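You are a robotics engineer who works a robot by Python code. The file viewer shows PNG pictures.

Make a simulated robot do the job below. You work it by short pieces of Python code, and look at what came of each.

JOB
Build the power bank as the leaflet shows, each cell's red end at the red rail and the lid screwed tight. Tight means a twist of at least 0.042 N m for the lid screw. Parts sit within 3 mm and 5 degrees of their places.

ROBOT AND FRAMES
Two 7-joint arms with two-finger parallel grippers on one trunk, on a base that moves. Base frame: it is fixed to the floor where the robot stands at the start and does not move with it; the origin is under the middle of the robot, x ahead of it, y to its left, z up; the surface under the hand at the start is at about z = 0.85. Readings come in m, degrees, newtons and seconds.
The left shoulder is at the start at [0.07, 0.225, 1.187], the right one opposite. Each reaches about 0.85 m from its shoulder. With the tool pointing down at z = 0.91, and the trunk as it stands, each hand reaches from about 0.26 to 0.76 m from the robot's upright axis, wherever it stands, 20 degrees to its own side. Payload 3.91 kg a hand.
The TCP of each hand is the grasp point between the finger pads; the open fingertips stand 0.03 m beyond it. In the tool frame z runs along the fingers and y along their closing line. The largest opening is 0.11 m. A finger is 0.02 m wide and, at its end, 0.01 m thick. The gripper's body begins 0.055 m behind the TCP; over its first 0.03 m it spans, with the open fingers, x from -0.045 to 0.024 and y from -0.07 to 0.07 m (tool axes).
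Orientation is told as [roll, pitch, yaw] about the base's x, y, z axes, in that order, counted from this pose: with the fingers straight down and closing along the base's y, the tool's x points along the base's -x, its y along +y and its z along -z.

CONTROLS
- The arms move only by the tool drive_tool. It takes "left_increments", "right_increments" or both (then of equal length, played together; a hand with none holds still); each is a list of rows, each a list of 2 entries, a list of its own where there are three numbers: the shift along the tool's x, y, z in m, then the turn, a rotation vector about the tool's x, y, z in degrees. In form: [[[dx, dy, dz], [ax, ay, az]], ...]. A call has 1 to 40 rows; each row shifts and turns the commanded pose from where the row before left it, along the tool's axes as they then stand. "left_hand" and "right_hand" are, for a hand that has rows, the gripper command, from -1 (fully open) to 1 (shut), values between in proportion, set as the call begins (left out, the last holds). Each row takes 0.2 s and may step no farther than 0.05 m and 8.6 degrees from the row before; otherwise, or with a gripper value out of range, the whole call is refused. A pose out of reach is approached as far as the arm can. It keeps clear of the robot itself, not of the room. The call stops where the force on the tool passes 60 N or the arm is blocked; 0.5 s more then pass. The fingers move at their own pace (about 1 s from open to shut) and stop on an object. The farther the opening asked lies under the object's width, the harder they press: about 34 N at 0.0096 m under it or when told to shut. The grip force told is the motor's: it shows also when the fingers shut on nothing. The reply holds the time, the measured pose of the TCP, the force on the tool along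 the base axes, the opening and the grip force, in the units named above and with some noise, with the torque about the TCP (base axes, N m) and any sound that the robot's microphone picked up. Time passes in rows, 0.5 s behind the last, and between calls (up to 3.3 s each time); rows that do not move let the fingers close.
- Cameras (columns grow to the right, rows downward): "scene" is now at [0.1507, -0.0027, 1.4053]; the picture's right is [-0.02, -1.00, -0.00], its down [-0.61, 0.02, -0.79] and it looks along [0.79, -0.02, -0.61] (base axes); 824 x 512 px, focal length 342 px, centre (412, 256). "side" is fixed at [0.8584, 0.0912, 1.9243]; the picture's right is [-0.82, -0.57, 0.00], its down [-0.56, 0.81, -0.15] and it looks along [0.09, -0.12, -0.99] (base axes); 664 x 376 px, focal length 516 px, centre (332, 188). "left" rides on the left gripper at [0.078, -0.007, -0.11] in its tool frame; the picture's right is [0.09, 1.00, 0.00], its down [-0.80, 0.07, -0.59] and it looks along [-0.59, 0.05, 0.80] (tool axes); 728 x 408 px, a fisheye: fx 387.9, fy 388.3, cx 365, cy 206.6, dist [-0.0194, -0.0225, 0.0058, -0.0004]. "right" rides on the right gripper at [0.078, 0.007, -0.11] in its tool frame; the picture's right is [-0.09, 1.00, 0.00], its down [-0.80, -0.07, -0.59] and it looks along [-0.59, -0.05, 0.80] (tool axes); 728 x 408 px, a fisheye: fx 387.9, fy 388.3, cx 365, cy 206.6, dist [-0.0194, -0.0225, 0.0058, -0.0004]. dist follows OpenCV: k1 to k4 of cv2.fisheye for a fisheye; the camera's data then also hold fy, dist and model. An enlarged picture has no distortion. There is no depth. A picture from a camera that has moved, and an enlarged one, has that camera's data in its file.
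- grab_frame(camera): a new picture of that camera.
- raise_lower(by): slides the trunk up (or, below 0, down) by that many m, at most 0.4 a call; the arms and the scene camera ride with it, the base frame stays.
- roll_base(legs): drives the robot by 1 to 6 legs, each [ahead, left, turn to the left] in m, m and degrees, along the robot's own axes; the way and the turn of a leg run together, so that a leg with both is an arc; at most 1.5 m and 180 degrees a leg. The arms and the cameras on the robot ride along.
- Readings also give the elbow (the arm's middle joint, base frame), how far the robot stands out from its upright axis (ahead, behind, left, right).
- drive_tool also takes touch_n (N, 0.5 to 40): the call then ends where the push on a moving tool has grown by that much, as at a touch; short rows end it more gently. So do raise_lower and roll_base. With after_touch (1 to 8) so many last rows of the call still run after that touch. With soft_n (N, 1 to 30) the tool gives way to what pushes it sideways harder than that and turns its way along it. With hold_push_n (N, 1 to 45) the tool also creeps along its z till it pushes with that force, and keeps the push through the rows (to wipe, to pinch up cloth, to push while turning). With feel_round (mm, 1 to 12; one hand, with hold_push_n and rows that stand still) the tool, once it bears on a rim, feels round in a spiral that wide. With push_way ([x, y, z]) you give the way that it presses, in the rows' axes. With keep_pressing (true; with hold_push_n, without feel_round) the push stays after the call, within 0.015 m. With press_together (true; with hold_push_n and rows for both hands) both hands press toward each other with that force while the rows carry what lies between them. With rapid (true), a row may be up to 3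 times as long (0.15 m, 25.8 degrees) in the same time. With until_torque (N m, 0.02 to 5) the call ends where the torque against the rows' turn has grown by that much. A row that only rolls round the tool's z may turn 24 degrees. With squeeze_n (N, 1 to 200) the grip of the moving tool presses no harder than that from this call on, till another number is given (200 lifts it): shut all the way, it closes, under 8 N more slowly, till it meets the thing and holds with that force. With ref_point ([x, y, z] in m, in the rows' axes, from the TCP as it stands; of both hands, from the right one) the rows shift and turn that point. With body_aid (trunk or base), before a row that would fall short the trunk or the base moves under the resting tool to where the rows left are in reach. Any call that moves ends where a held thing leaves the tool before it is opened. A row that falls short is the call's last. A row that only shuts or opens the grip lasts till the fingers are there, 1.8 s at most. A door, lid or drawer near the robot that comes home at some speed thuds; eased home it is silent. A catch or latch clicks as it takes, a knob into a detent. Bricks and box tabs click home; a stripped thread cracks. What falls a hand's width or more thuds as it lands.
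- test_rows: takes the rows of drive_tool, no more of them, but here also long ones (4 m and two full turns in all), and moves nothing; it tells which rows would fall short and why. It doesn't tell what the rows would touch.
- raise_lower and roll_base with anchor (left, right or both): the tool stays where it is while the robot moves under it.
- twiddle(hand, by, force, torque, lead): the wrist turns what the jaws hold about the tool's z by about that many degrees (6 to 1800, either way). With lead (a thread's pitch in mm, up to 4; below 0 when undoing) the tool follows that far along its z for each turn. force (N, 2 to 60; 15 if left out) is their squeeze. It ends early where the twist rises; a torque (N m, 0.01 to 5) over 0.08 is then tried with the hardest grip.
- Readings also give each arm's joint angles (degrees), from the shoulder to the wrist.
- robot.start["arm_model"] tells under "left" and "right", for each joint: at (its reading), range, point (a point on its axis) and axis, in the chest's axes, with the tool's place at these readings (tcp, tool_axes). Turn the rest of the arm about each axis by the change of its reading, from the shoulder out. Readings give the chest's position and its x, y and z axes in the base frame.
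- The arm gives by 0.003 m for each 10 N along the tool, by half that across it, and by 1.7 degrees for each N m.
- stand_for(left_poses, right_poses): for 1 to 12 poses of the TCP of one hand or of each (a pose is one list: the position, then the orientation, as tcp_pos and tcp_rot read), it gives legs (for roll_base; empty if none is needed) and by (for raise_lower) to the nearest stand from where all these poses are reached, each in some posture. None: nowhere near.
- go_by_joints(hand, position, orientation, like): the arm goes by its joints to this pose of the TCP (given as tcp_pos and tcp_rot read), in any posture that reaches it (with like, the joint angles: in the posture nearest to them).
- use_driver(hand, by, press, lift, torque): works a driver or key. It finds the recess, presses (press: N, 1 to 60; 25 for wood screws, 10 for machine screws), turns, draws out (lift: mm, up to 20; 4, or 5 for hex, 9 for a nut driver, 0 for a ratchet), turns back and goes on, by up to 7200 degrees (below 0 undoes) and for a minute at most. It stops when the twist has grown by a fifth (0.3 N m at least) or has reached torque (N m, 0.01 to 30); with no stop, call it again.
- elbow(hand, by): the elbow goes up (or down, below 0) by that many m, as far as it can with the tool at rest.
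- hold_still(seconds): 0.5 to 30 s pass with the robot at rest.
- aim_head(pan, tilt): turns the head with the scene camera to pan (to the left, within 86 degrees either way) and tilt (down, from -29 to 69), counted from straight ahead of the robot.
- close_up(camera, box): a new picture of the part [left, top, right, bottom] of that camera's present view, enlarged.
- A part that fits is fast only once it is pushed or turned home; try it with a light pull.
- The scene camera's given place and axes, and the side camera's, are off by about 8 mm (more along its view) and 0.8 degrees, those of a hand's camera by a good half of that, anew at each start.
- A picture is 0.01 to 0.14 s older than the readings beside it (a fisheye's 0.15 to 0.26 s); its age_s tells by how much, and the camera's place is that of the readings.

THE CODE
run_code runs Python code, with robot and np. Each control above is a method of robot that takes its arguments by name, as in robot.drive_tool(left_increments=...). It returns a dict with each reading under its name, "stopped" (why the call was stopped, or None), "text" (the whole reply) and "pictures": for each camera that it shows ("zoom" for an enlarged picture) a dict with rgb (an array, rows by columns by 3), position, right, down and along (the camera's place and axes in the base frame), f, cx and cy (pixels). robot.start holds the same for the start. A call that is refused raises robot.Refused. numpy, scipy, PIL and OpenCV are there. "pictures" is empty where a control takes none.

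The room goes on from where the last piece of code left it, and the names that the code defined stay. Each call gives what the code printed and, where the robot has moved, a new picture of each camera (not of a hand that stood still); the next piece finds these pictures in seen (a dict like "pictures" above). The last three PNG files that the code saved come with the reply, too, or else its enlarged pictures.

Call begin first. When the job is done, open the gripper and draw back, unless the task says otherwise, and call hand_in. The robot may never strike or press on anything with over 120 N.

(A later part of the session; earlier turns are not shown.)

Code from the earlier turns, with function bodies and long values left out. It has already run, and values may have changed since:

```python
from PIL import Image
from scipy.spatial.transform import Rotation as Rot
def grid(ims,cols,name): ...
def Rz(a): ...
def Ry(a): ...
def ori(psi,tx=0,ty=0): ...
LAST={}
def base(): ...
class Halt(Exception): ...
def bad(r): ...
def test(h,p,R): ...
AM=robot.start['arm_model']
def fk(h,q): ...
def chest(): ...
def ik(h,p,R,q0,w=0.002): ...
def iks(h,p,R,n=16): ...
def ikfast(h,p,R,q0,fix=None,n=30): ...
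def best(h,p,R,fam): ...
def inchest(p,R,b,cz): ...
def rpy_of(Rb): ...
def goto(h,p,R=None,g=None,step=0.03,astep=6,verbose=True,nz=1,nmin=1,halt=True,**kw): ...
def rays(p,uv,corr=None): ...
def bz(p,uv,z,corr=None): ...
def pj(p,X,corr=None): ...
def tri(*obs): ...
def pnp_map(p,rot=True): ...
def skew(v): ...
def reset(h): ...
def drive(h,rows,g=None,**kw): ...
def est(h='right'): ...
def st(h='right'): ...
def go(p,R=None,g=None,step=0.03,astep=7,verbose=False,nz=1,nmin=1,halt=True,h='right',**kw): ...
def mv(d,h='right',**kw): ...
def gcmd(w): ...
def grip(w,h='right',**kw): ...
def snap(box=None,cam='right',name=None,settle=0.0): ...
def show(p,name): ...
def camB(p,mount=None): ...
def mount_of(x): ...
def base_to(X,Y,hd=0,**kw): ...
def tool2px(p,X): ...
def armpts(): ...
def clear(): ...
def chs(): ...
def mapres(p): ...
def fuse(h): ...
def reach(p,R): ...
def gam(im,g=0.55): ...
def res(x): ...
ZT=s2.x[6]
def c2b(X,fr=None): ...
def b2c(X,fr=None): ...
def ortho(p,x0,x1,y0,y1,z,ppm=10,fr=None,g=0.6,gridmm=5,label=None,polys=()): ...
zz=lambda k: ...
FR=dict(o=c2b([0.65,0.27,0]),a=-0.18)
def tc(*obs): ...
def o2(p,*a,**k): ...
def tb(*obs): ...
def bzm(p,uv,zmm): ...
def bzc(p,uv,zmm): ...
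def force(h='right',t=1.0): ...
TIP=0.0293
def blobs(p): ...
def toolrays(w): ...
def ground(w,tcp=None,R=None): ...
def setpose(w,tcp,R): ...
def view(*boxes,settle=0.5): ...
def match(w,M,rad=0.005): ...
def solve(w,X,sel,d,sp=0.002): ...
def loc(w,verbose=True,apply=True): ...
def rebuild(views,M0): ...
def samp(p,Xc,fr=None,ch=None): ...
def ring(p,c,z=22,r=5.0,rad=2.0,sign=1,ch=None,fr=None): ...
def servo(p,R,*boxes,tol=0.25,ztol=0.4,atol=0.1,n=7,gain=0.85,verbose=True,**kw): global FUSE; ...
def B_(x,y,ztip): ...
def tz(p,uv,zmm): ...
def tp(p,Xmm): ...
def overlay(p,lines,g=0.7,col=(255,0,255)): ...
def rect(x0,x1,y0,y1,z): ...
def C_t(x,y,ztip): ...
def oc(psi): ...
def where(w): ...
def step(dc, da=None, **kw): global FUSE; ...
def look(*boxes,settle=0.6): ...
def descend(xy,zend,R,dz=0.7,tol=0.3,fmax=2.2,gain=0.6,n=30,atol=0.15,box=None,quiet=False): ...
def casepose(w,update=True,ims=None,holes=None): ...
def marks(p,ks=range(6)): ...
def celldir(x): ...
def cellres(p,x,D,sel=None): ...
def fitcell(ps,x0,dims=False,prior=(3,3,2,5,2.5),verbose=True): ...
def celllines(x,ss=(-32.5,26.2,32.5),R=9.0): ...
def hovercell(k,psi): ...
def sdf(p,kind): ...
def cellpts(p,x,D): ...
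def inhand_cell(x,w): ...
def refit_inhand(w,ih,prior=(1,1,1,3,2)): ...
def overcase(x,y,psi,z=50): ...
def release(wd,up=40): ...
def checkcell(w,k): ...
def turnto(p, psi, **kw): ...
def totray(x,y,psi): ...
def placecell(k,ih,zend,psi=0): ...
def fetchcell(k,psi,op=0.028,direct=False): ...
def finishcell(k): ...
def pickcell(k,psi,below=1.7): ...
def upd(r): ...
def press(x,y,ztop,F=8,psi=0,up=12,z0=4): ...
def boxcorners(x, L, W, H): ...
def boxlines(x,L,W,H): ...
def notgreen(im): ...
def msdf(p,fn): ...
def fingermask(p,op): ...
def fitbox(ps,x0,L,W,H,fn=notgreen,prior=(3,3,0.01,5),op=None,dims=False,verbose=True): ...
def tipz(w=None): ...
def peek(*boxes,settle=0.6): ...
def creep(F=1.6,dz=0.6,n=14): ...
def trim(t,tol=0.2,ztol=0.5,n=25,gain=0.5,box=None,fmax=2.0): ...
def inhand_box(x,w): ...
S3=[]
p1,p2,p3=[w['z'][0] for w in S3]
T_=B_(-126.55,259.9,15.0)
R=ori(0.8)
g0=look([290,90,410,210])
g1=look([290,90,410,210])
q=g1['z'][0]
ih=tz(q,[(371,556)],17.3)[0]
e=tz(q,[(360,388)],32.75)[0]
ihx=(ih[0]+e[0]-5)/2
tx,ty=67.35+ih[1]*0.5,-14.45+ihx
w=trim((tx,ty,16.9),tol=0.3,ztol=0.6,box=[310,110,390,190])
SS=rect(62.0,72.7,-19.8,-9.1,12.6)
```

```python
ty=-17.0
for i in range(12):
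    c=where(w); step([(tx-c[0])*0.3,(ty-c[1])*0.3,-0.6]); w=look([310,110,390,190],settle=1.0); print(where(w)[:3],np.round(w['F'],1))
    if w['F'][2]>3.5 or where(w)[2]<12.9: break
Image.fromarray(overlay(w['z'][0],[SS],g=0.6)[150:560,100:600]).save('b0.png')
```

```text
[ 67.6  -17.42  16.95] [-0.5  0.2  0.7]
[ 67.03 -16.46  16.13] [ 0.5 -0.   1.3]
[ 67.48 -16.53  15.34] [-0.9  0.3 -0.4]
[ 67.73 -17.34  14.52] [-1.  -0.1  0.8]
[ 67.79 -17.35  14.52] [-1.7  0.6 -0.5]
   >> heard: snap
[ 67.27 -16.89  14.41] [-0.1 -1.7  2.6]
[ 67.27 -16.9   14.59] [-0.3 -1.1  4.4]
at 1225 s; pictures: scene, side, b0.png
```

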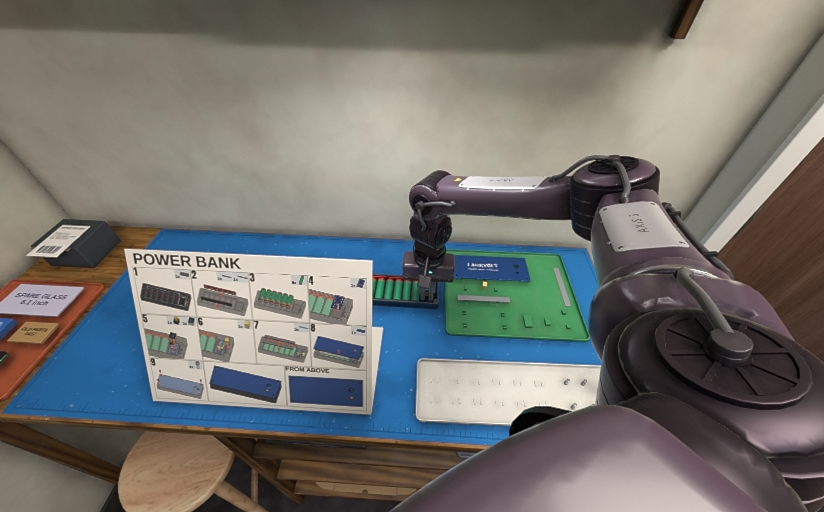

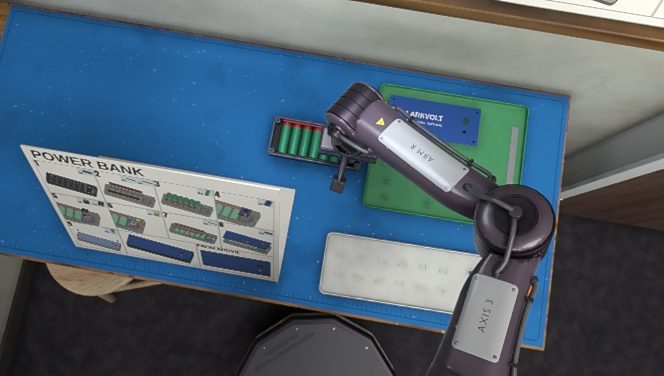

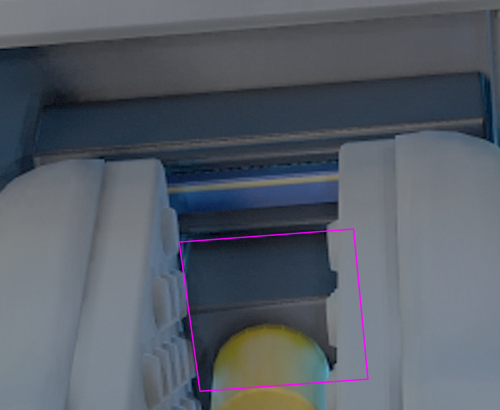

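```python
grip(0.014); mv([0,0,20],step=0.004); grip(0.05)
go(C_t(84,0,38),oc(0)); k0=look([290,60,410,180]); casepose(k0,False)
turnto(C_t(84,-2,38),180); k1=look([290,60,410,180])
go(C_t(84,-2,60)); go(B_(-308,363,55),ori(180)); go(B_(-308,363,36),step=0.006); y1=look([290,70,410,190]); print(y1['n'])
go(B_(-308,363,36),ori(90)); y2=look([290,70,410,190]); print(y2['n'])
go(B_(-308,363,36),ori(0)); y3=look([290,70,410,190]); print(y3['n'])
grid([gam(k['z'][0]['rgb'],0.55) for k in(k0,k1)],2,'b0.png')
grid([gam(w['z'][0]['rgb'],0.8)[150:650,114:614] for w in(y1,y2,y3)],3,'b1.png')
```

```text
case shift [-0.09  0.21] -0.01 n 3 res 0.23
4
11
4
at 1249 s; pictures: scene, right, side, b0.png, b1.png
```

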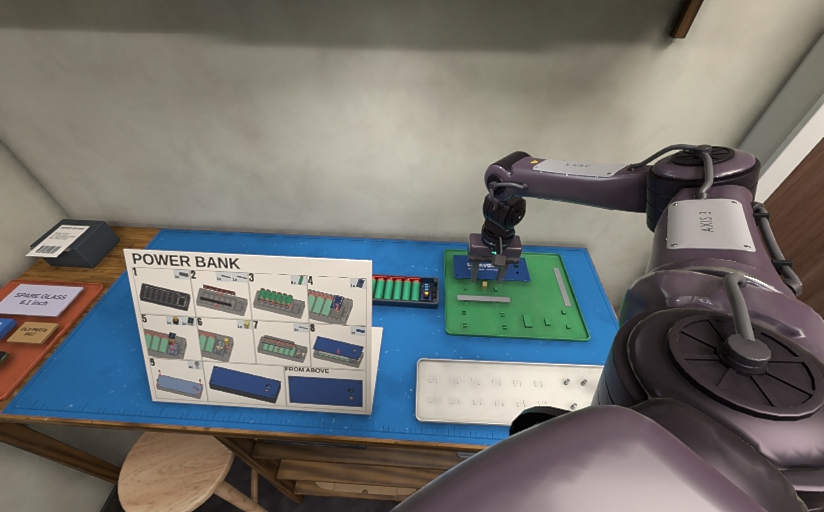

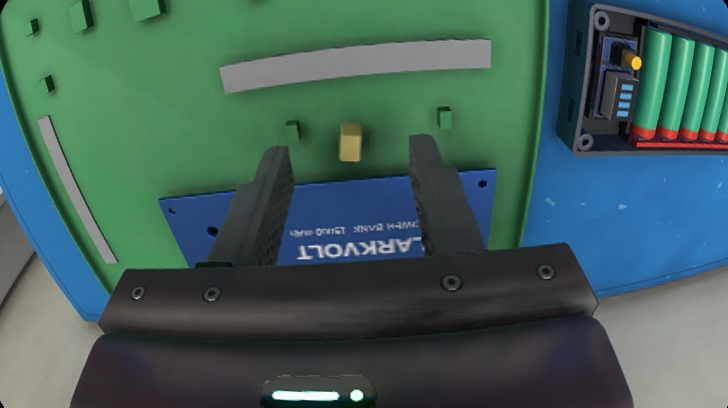

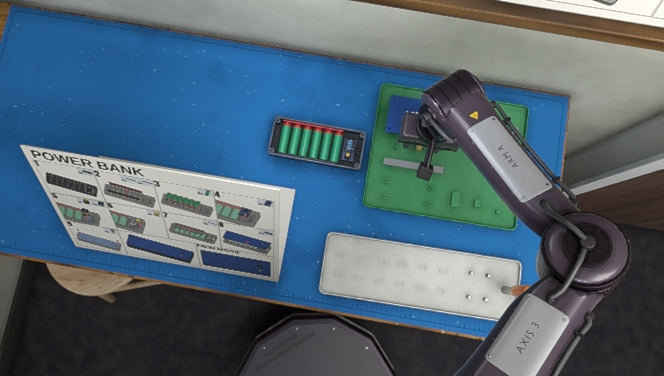

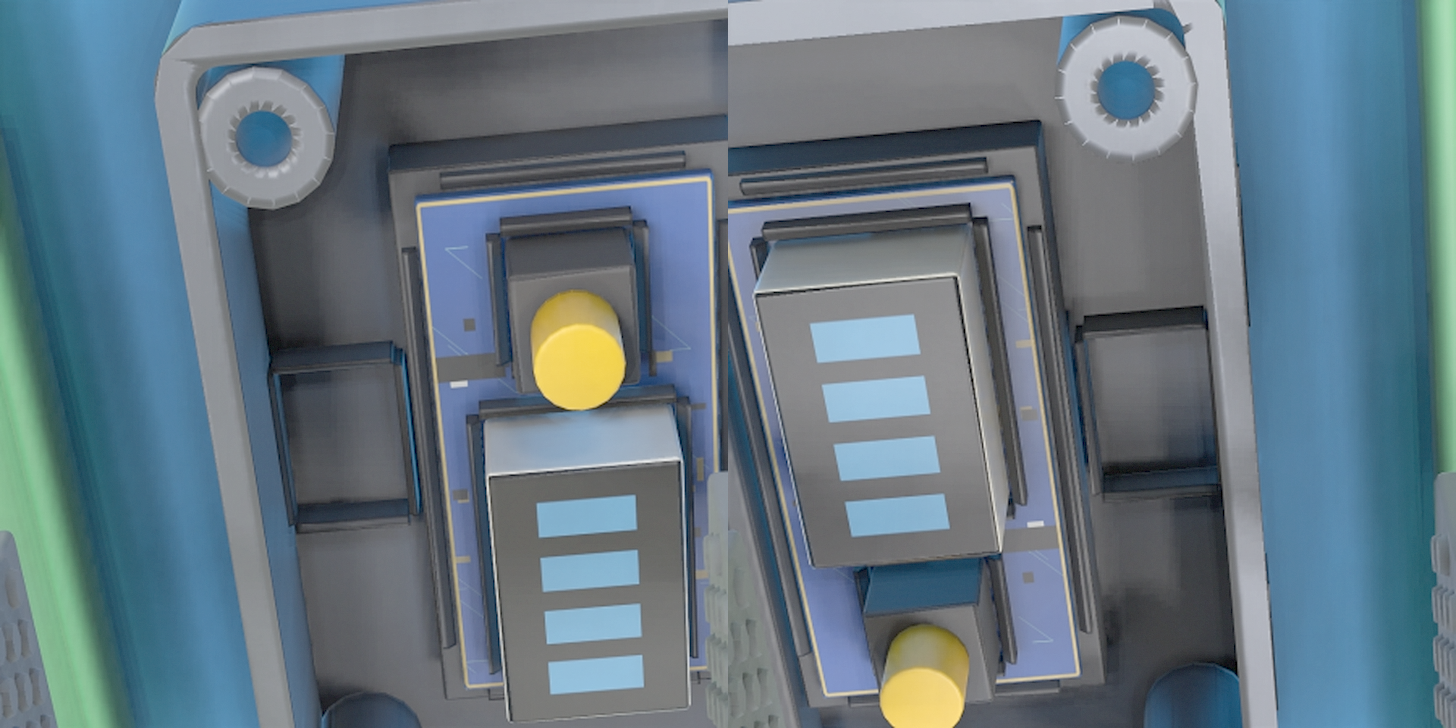

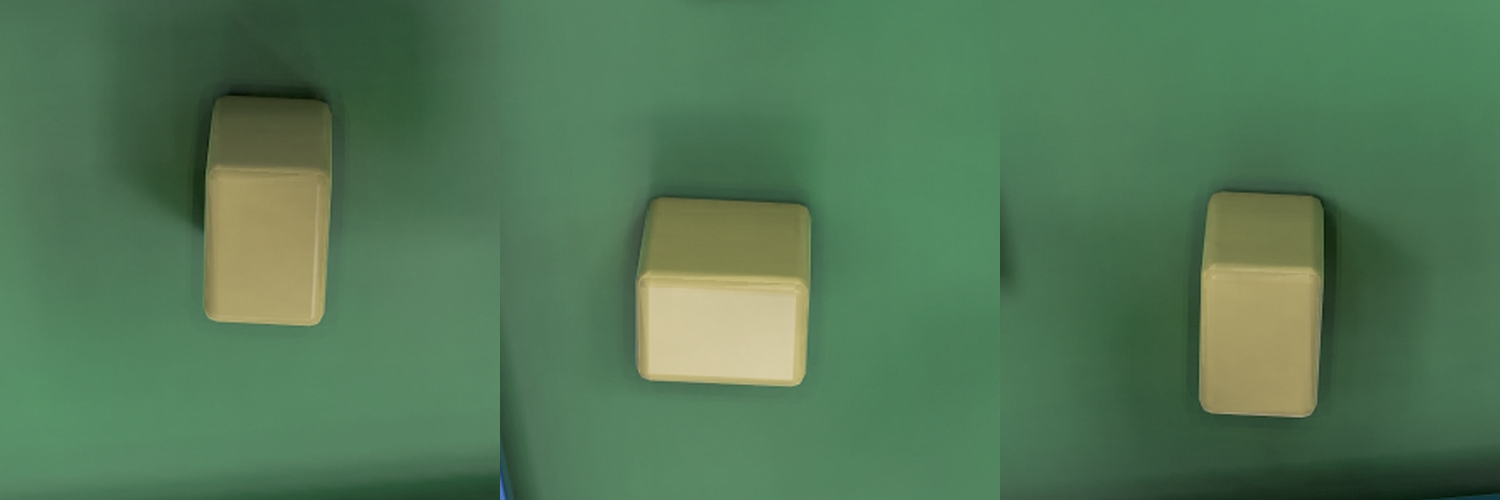

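```python
p,q=k0['z'][0],k1['z'][0]
print('front +X',tc((p,(275,367)),(q,(489,488))),'front -X',tc((p,(394,356)),(q,(375,495))))
print('back +X',tc((p,(299,527)),(q,(476,321))),'back -X',tc((p,(408,519)),(q,(357,329))))
def yellow(im):
    r,g,b=im[...,0],im[...,1],im[...,2]; return (r>g*0.85)&(r>b*1.15)
YS=[w['z'][0] for w in(y1,y2,y3)]
for H in(13,14,15,16): print(H,end=''); xy=fitbox(YS,[-308,363,3,83],14,10,H,fn=yellow,prior=(3,3,2,5),op=0.05,dims=True)
grid([ortho(p,76,98,-14,14,5.8,20,gridmm=2,g=0.5),ortho(q,76,98,-14,14,5.8,20,gridmm=2,g=0.5)],2,'b0.png')
```

```text
front +X (array([93.1, -7.4,  4.5]), array([0.06, 0.06])) front -X (array([82.8, -7.3,  4.2]), array([0., 0.]))
back +X (array([93.1,  8.1,  4.3]), array([0.01, 0.01])) back -X (array([83. ,  8.3,  4.3]), array([0.13, 0.13]))
13  box [-308.08  367.01    5.65   82.4     0.17   -0.1 ] n [55, 55, 52] med 0.07
14  box [-308.04  367.1     4.85   82.36   -0.17   -0.15] n [55, 57, 52] med 0.068
15  box [-308.07  366.98    4.5    82.12   -0.67   -0.26] n [57, 57, 54] med 0.07
16  box [-307.1   373.58    2.53   80.43  -13.99   -0.46] n [58, 58, 56] med 0.319
at 1249 s; pictures: b0.png
```

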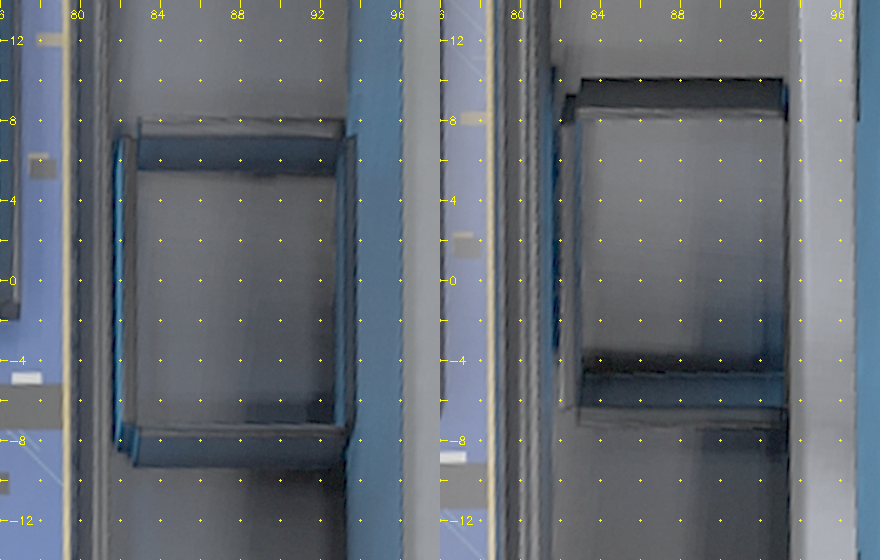

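```python
TH_=40
def Rtilt(a=0): return Rz(a)@Ry(TH_)@ori(270)
print(Rtilt())
APEX=np.array([-0.010,0,TIP])
def tcp_for_apex(P_,R): return np.array(P_)-R@APEX
cp,cR=chest(); h='right'; rg=np.array(AM[h]['range'])
for P_,a in((c2b([86.5,0,15]),0),(c2b([86.5,0,60]),0),(np.array([-0.31,0.367,ZT+0.015]),-7.6),(np.array([-0.31,0.367,ZT+0.06]),-7.6)):
    R=Rtilt(a); t=tcp_for_apex(P_,R); print(np.round(t,3))
    for o in iks('right',cR.T@(t-cp),cR.T@R,n=14): print('   ',np.round(o[0]),round(o[1]),np.round(cp+cR@o[2],3))
go(B_(-320,363,70),ori(90)); go(B_(-320,363,70),ori(180)); go(B_(-320,363,70),ori(270),verbose=True)
t=tcp_for_apex([-0.31,0.367,ZT+0.06],Rtilt(-7.6)); print(test('right',t,Rtilt(-7.6)))
```

```text
[[-0.766   0.     -0.6428]
 [ 0.      1.      0.    ]
 [ 0.6428 -0.     -0.766 ]]
[-0.421  0.336  0.897]
    [  47.   78.  -81.   79.  -27.   27. -132.] 40 [-0.126  0.125  1.268]
    [  33.   -4.   62.   77.   38. -103.   40.] 12 [-0.417  0.01   1.076]
    [ 88.  25. 140.  67.  75.  -7. -55.] 7 [-0.376  0.175  1.299]
[-0.421  0.336  0.942]
    [ -58.  113.    3.   87.    7.   30. -104.] 8 [-0.169  0.152  1.368]
    [  32.   -5.   59.   85.   31. -109.   51.] 6 [-0.419  0.005  1.073]
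    [  47.   82.  -74.   85.  -33.   26. -131.] 41 [-0.11   0.117  1.285]
    [101.  27. 142.  76.  71.   3. -60.] 5 [-0.362  0.177  1.355]
[-0.299  0.366  0.897]
    [  30.   86.  -72.   72.  -19.   37. -129.] 43 [-0.095  0.104  1.288]
    [  35.    8.   76.   72.   22. -105.   48.] 10 [-0.37   0.052  1.082]
    [ 84.  43. 144.  55.  78.  -1. -54.] 3 [-0.278  0.183  1.284]
[-0.299  0.366  0.942]
    [  -2.   93.  -38.   79.  -18.   38. -125.] 47 [-0.086  0.098  1.324]
    [  36.    6.   76.   79.   11. -110.   60.] 5 [-0.38   0.052  1.085]
    [ -33.   82.    9.   76.  -41.   32. -141.] 31 [-0.074  0.08   1.278]
    [104.  49. 146.  68.  68.  16. -64.] 1 [-0.251  0.181  1.35 ]
R p [-320.   363.   952.2] rd [ 0.2 -0.   0.9] rot [ -0.06   0.   -90.02] F [-0.6  0.4  0.4] open 50.2 grip 0.0 q [  94   74 -118   78  -66    6 -134]
every row is in reach
at 1258 s; pictures: scene, right, side
```

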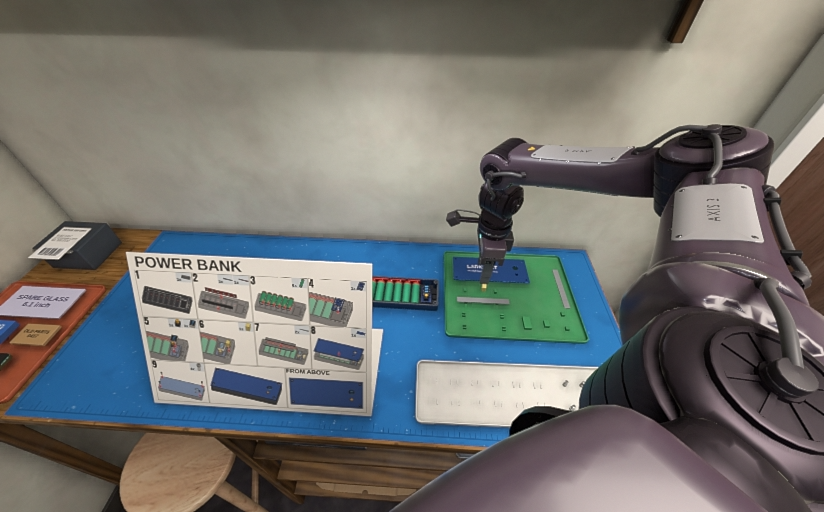

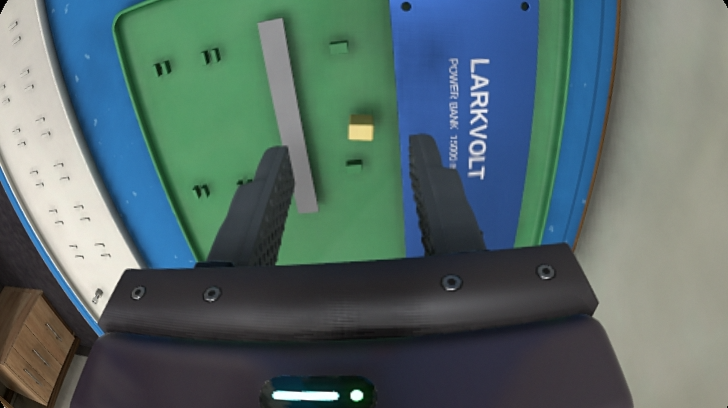

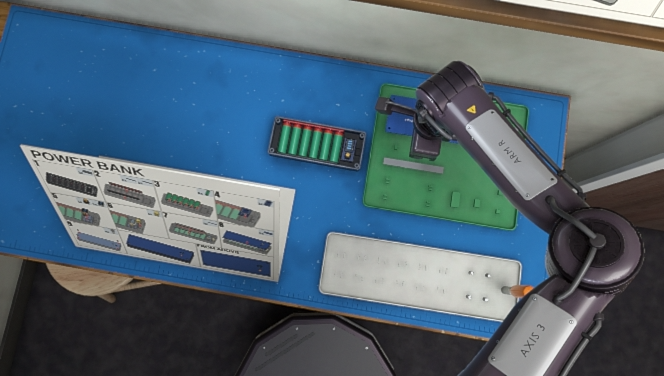

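```python
y4=look([290,70,410,190]); print(y4['n'])
a_=-7.6; R=Rtilt(a_); u=Rz(a_)[:,0]
def apexB(x,y,z): return np.array([x/1000,y/1000,ZT+z/1000])
def apex(w=None):
    p,R_=est() if w is None else (w['tcp'],w['R']); return p+R_@APEX
go(tcp_for_apex(apexB(-310,367.2,65),R),R,g=gcmd(0.03),astep=5,verbose=True); print(clear())
go(tcp_for_apex(apexB(-310,367.2,27),R),step=0.006); y5=look([300,100,420,220]); print(y5['n'],apex(y5)*1000-[0,0,ZT*1000]); st()
YS=[w['z'][0] for w in(y2,y4,y5)]
for H in(13.5,14,14.5): print(H,end=''); xy=fitbox(YS,[-308,367,4,82.4],14,10,H,fn=yellow,prior=(3,3,2,5),op=0.03,dims=True)
xy=fitbox(YS,[-308,367,4,82.4],13.9,9.9,14,fn=yellow,prior=(3,3,2,5),op=0.03)
grid([overlay(z,boxlines(xy,14,10,14),g=0.8)[150:650,114:614] for z in YS],3,'b0.png')
```

```text
7
R p [-298.9  365.7  946.6] rd [ 0.2 -0.5  0.6] rot [-40.     0.01 -97.61] F [-0.1  0.  -0.1] open 30.1 grip 0.1 q [  84   92 -120   79  -25   36 -130]
[np.float64(0.289), np.float64(0.197)]
16 [-310.9309  367.0366   26.327 ]
R p [-299.9  365.5  908. ] rd [ 1.4 -0.7 -0.3] rot [-39.94   0.05 -97.7 ] F [0.2 0.  0.3] open 30.1 grip 0.0 q [  80   88 -123   76  -15   37 -126]
13.5  box [-308.34  367.18    4.46   82.36   -0.4     0.14] n [55, 44, 48] med 0.084
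14  box [-308.34  367.19    4.17   82.33   -0.42   -0.08] n [57, 44, 49] med 0.107
14.5  box [-308.34  367.19    3.91   82.3    -0.42   -0.33] n [57, 45, 49] med 0.115
  box [-308.34  367.22    4.18   82.62] n [57, 44, 49] med 0.119
at 1263 s; pictures: scene, right, side, b0.png
```

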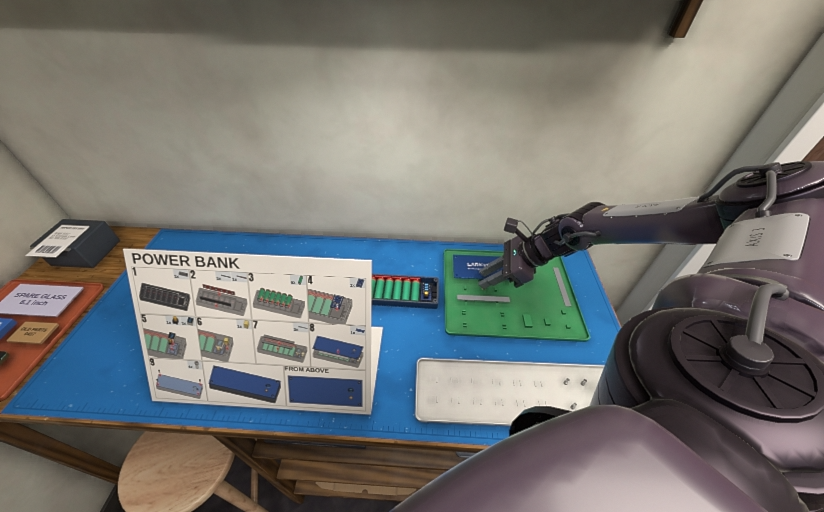

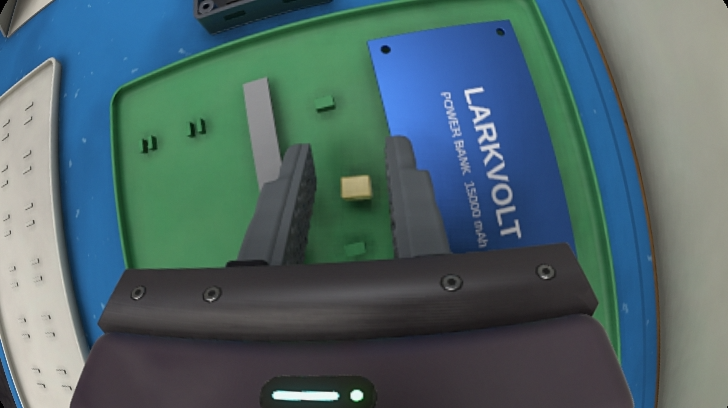

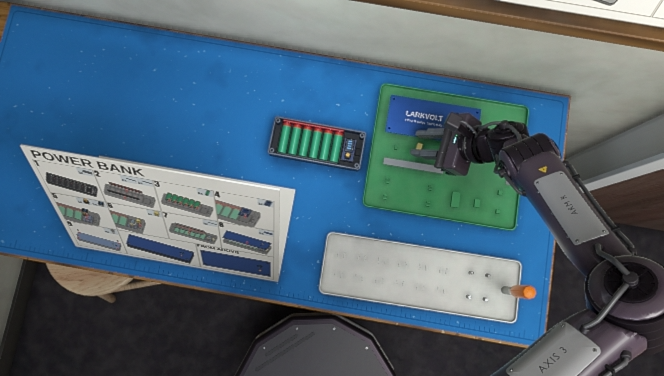

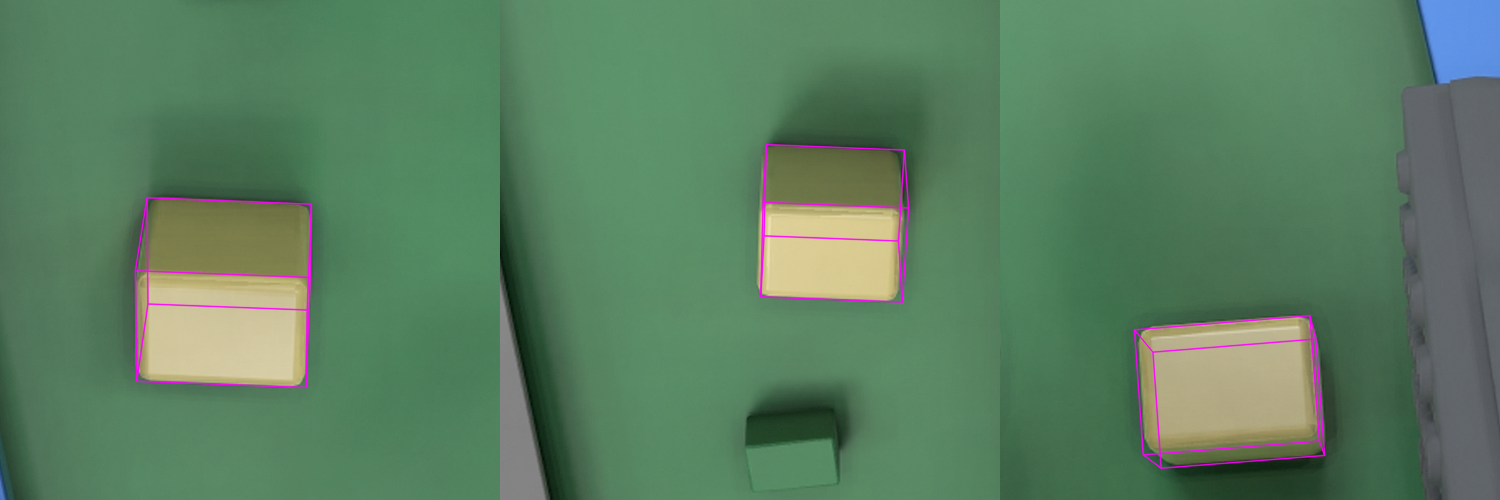

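```python
import inspect
print(APEX, xy)
st()
```

```text
[-0.01    0.      0.0293] [-308.3389  367.2168    4.1839   82.623 ]
R p [-299.9  365.5  908. ] rd [ 1.4 -0.7 -0.3] rot [-39.94   0.05 -97.7 ] F [0.2 0.  0.3] open 30.1 grip 0.0 q [  80   88 -123   76  -15   37 -126]
at 1263 s; pictures: none, as the robot has not moved
```

```python
print(TH_)
w=look([250,130,510,390]); print(w['ok'],w['n'],w.keys()); a=apex(w); print(np.round((a-[0,0,ZT])*1000,1))
```

```text
40
True 16 dict_keys(['cam', 'w', 'z', 'tcp', 'R', 't0', 'F', 'T', 'cr', 'n', 'ok'])
[-310.9  367.1   26.5]
at 1264 s; pictures: scene, side, 2599_zoom.png, 2600_zoom.png, 2601_zoom.png
```

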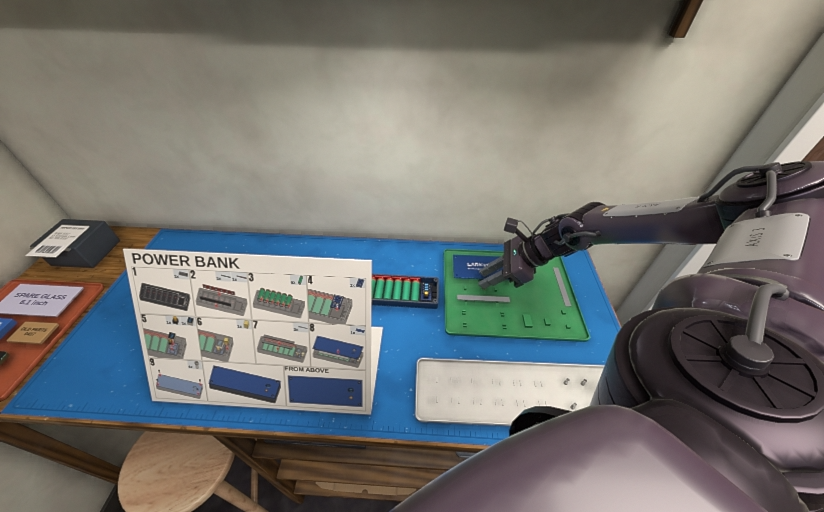

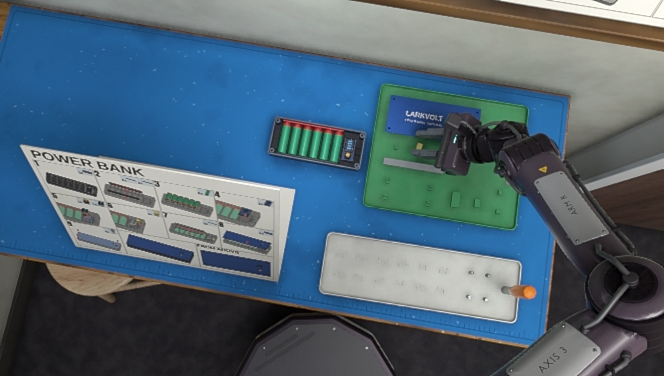

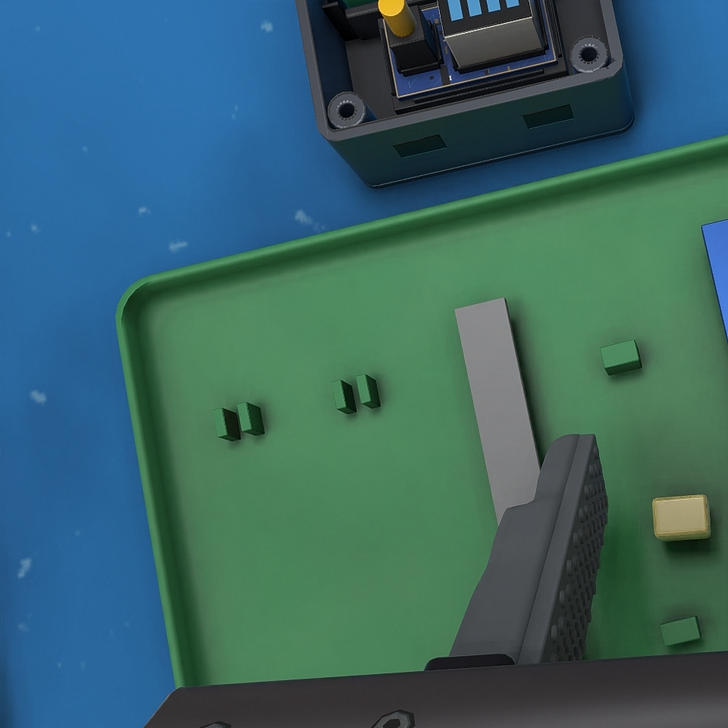

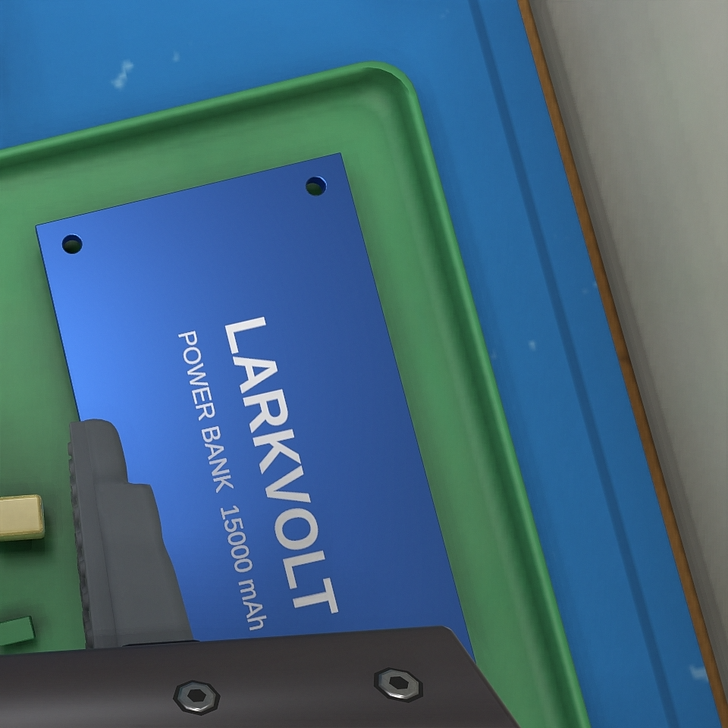

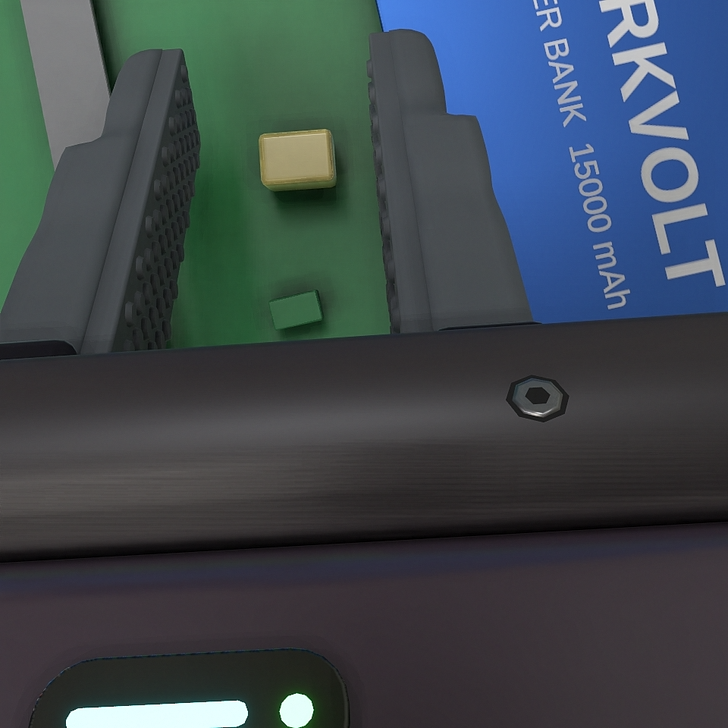

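```python
def apx(w): return (apex(w)-[0,0,ZT])*1000
def stepB(d,da=None,**kw): return step(Rz(-FR['a'])@np.array(d,float),da,**kw)
def adesc(t,R,dz=1.0,tol=0.3,fmax=2.2,gain=0.6,n=30,atol=0.2,box=None,fn=apx,st_=stepB):
    t=np.array(t,float)
    for i in range(n):
        w=look(*([box] if box else [])); c=fn(w); e=t-c
        a=Rot.from_matrix(R@w['R'].T).as_rotvec()
        print('  ',np.round(c,2),np.round(np.degrees(a),2),np.round(w['F'],1),w['n'])
        if not w['ok'] or w['F'][2]>fmax or np.abs(w['F'][:2]).max()>fmax+1.5: break
        good=np.all(np.abs(e[:2])<tol) and np.degrees(np.abs(a)).max()<atol*2
        if good and e[2]>-0.3: break
        da=a*0.6 if np.degrees(np.abs(a)).max()>atol else None
        st_([e[0]*gain,e[1]*gain,-min(dz,-e[2]+0.1) if (good and e[2]<0) else 0],da)
    return w
RY=Rtilt(-7.4)
grip(0.021); print(LAST['right_opening'])
tb_=np.array(xy[:2])+Rz(-7.4)[:2,:2]@[-1.7,0]; print(tb_)
w=adesc([*tb_,20.0],RY,dz=2.0,box=[290,130,450,290])
Image.fromarray(overlay(w['z'][0],boxlines(xy,14,10,14))).save('b0.png')
```

```text
0.025
[-310.0247  367.4358]
   [-310.46  367.02   26.15] [-0.13  0.04  0.3 ] [-0.3 -1.1  0. ] 16
   [-310.57  368.45   26.95] [-0.1   0.04  0.27] [0.3 0.4 0.6] 15
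   [-309.17  367.16   26.8 ] [-0.11 -0.01 -0.15] [-0.4  0.3 -0.1] 16
   [-310.13  367.39   26.6 ] [-0.11 -0.   -0.16] [0.6 0.4 0.7] 16
   [-310.    367.73   24.92] [-0.1   0.01 -0.16] [-0.4 -0.   1.1] 15
   [-309.94  367.94   22.65] [-0.1  -0.   -0.17] [0.4 0.6 0.4] 13
   [-309.82  367.32   22.42] [-0.09  0.01 -0.17] [-0.8 -0.2 -0.2] 12
   [-309.77  367.2    20.53] [-0.09  0.03 -0.18] [-0.4 -0.6 -0.3] 11
   [-310.67  367.45   20.26] [-0.09  0.02 -0.17] [-0.3 -0.6  0.5] 12
   [-309.63  367.77   20.  ] [-0.09  0.02 -0.18] [-0.6 -0.4 -0.5] 11
   [-309.62  367.79   20.05] [-0.1   0.02 -0.18] [-0.   0.1  0.6] 11
   [-310.55  368.     19.79] [-0.09  0.02 -0.17] [ 0.1  0.2 -0.3] 11
   [-310.37  367.26   19.59] [-0.1   0.03 -0.17] [ 0.  -0.7 -0.4] 11
   [-310.41  367.27   19.63] [-0.11  0.04 -0.17] [0.4 0.1 0.5] 11
   [-310.41  367.28   19.58] [-0.1   0.02 -0.17] [-0.4 -0.3  0.2] 11
   [-309.37  366.71   20.35] [-0.09  0.03 -0.17] [ 0.8 -1.1 -0.4] 11
   [-309.28  367.22   20.06] [-0.08  0.03 -0.19] [-0.9 -0.  -0.7] 11
   [-310.09  368.05   20.34] [-0.08  0.03 -0.17] [ 0.8 -0.4 -0.5] 11
   [-310.16  368.03   20.35] [-0.09  0.03 -0.18] [-1.  -0.3  0. ] 11
   [-309.97  367.27   20.08] [-0.08  0.03 -0.18] [-0.7 -0.6  0.3] 11
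at 1288 s; pictures: scene, right, side, b0.png
```

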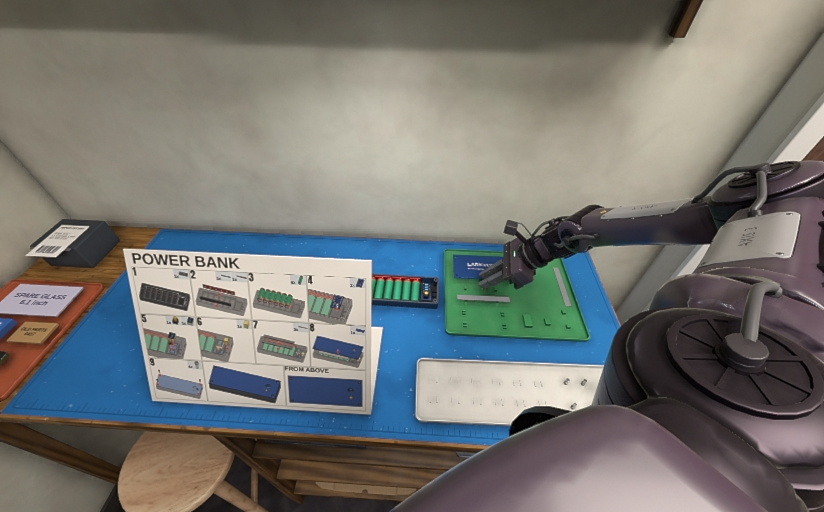

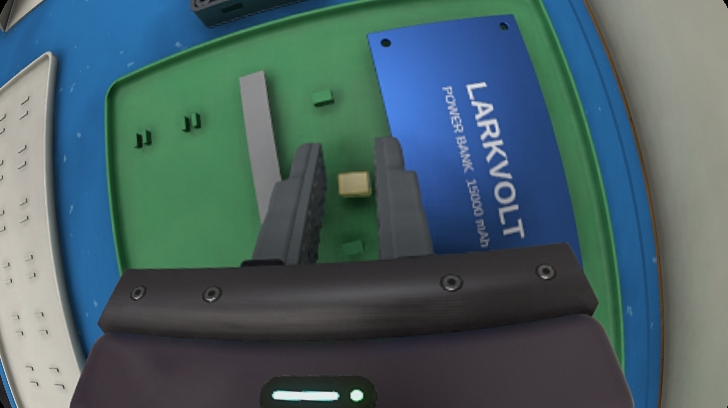

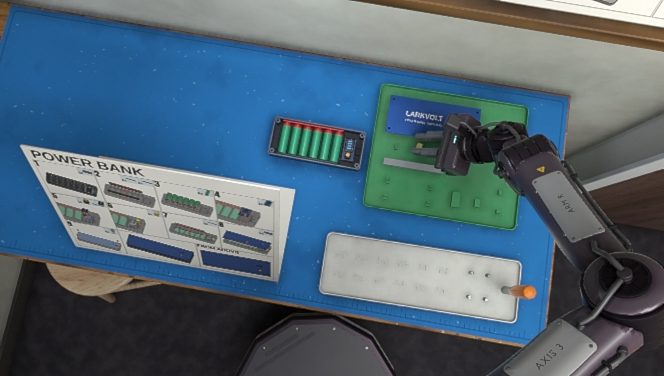

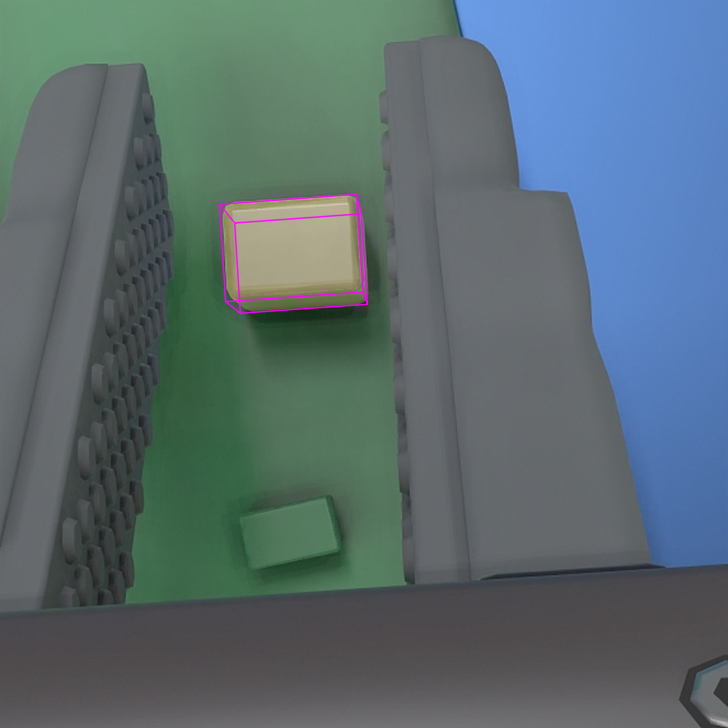

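```python
w=adesc([*tb_,14.8],RY,dz=1.5,tol=0.45,box=[290,130,450,290])
w0=w
if w['F'][2]<2.2:
    grip(0,squeeze_n=14); upd(robot.hold_still(seconds=0.6)); st()
    w=look([290,130,450,290]); print(apx(w),w['F'])
    grid([overlay(w0['z'][0],boxlines(xy,14,10,14)),overlay(w['z'][0],boxlines(xy,14,10,14))],2,'b1.png')
```

```text
[-310.    367.3    20.12] [-0.09  0.03 -0.18] [ 0.6  0.6 -0.2] 11
   [-309.96  367.56   18.92] [-0.1   0.03 -0.18] [-0.3  1.1 -0.1] 10
   [-310.37  367.07   17.05] [-0.09  0.02 -0.17] [ 0.8 -0.2  0. ] 9
   [-310.03  367.59   15.16] [-0.08  0.02 -0.18] [0.5 0.1 0.6] 9
   [-309.84  367.19   14.81] [-0.08  0.03 -0.18] [ 0.9 -0.5 -0.2] 9
R p [-298.8  365.8  896.4] rd [0.6 0.5 0.1] rot [-39.99   0.08 -97.22] F [ 0.2  0.6 -0.7] open 13.4 grip 13.7 q [  77   86 -124   74  -11   38 -124]
[-309.7488  367.0356   15.3479] [-0.556   0.7006  0.    ]
at 1296 s; pictures: scene, right, side, b1.png
```

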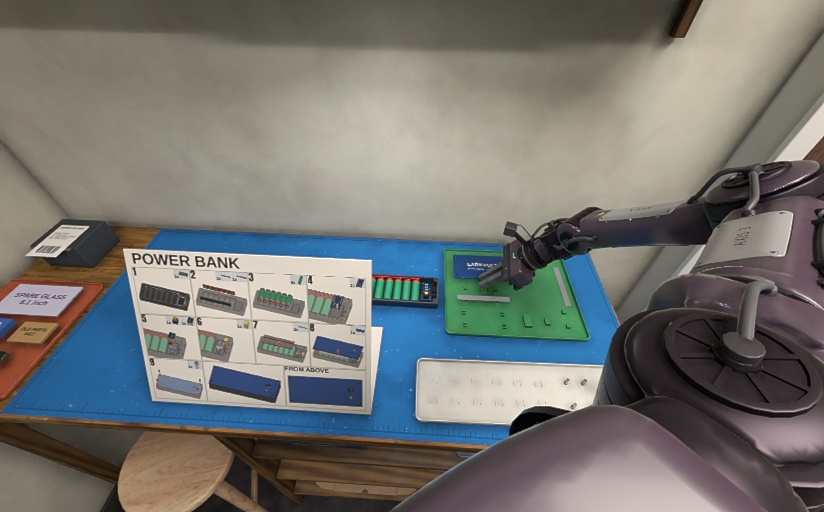

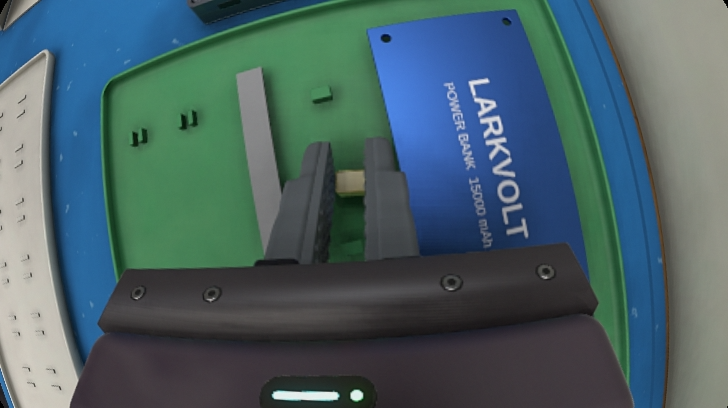

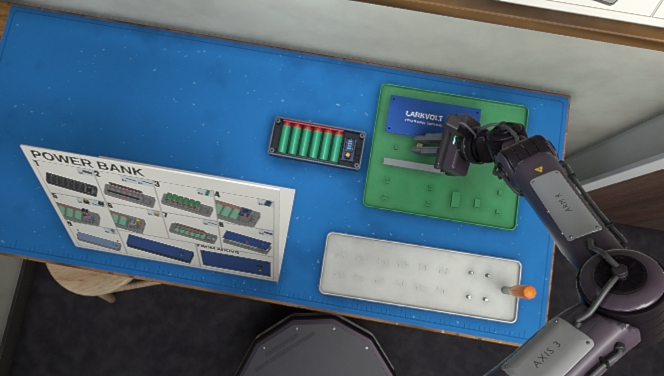

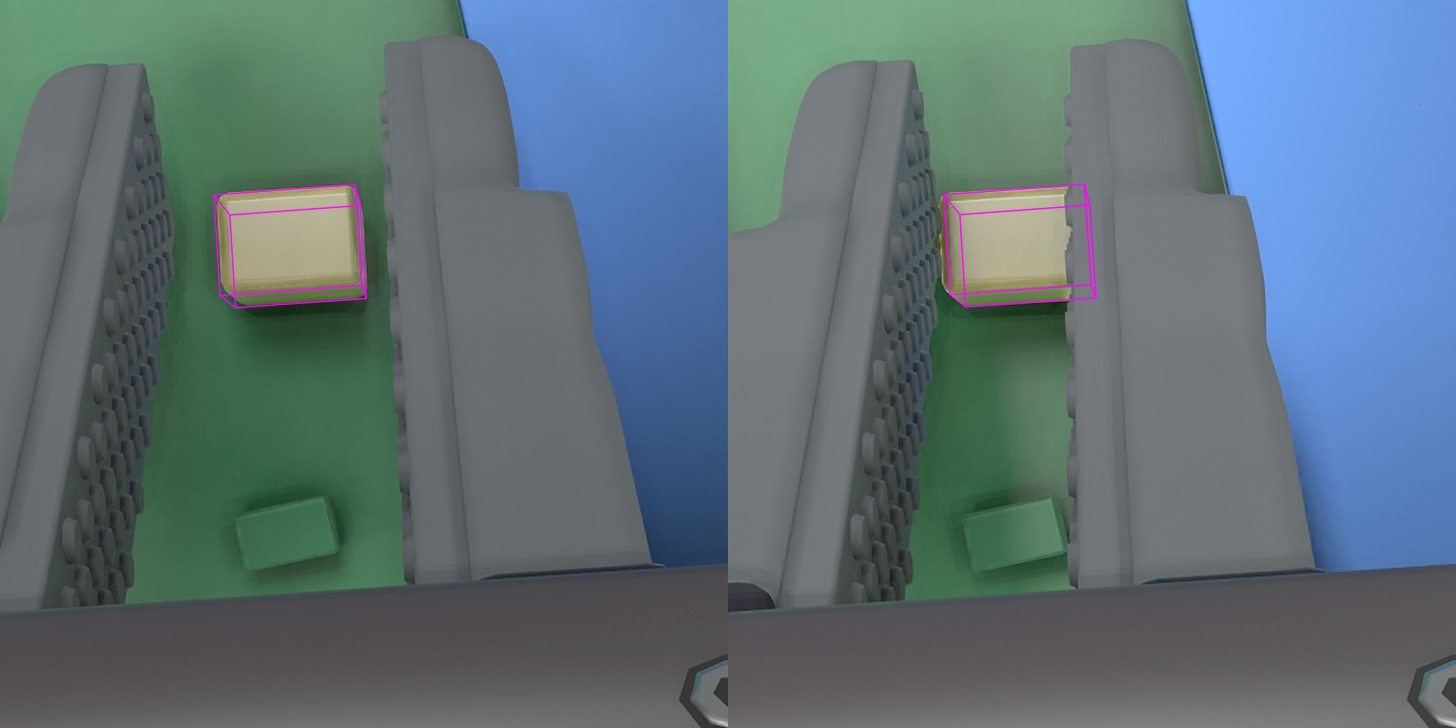

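```python
wg=w
# block centre (bottom) in the tool frame; centred in tool y
Pb=np.array([xy[0]/1000,xy[1]/1000,ZT+xy[2]/1000]); YB=wg['R'].T@(Pb-wg['tcp']); print(YB*1000); YB[1]=0
YR=wg['R'].T@Rz(-7.4)
def ylines(w):
    c=np.array([[sx*5,sy*7,z] for z in (0,14) for sx,sy in((-1,-1),(1,-1),(1,1),(-1,1))])/1000
    c=w['tcp']+(YB+c@YR.T)@w['R'].T
    return [c[[0,1,2,3,0]],c[[4,5,6,7,4]]]+[c[[i,i+4]] for i in range(4)]
mv([0,0,8],step=0.002); w1=look([310,145,390,225]); mv([0,0,25],step=0.004); w=look([310,145,390,225]); print(apx(w),LAST['right_opening'])
grid([overlay(w1['z'][0],ylines(w1)),overlay(w['z'][0],ylines(w))],2,'b0.png')
```

```text
[-18.2288   0.3641  36.9687]
[-309.5594  367.2964   47.9772] 0.0134
at 1301 s; pictures: scene, right, side, b0.png
```

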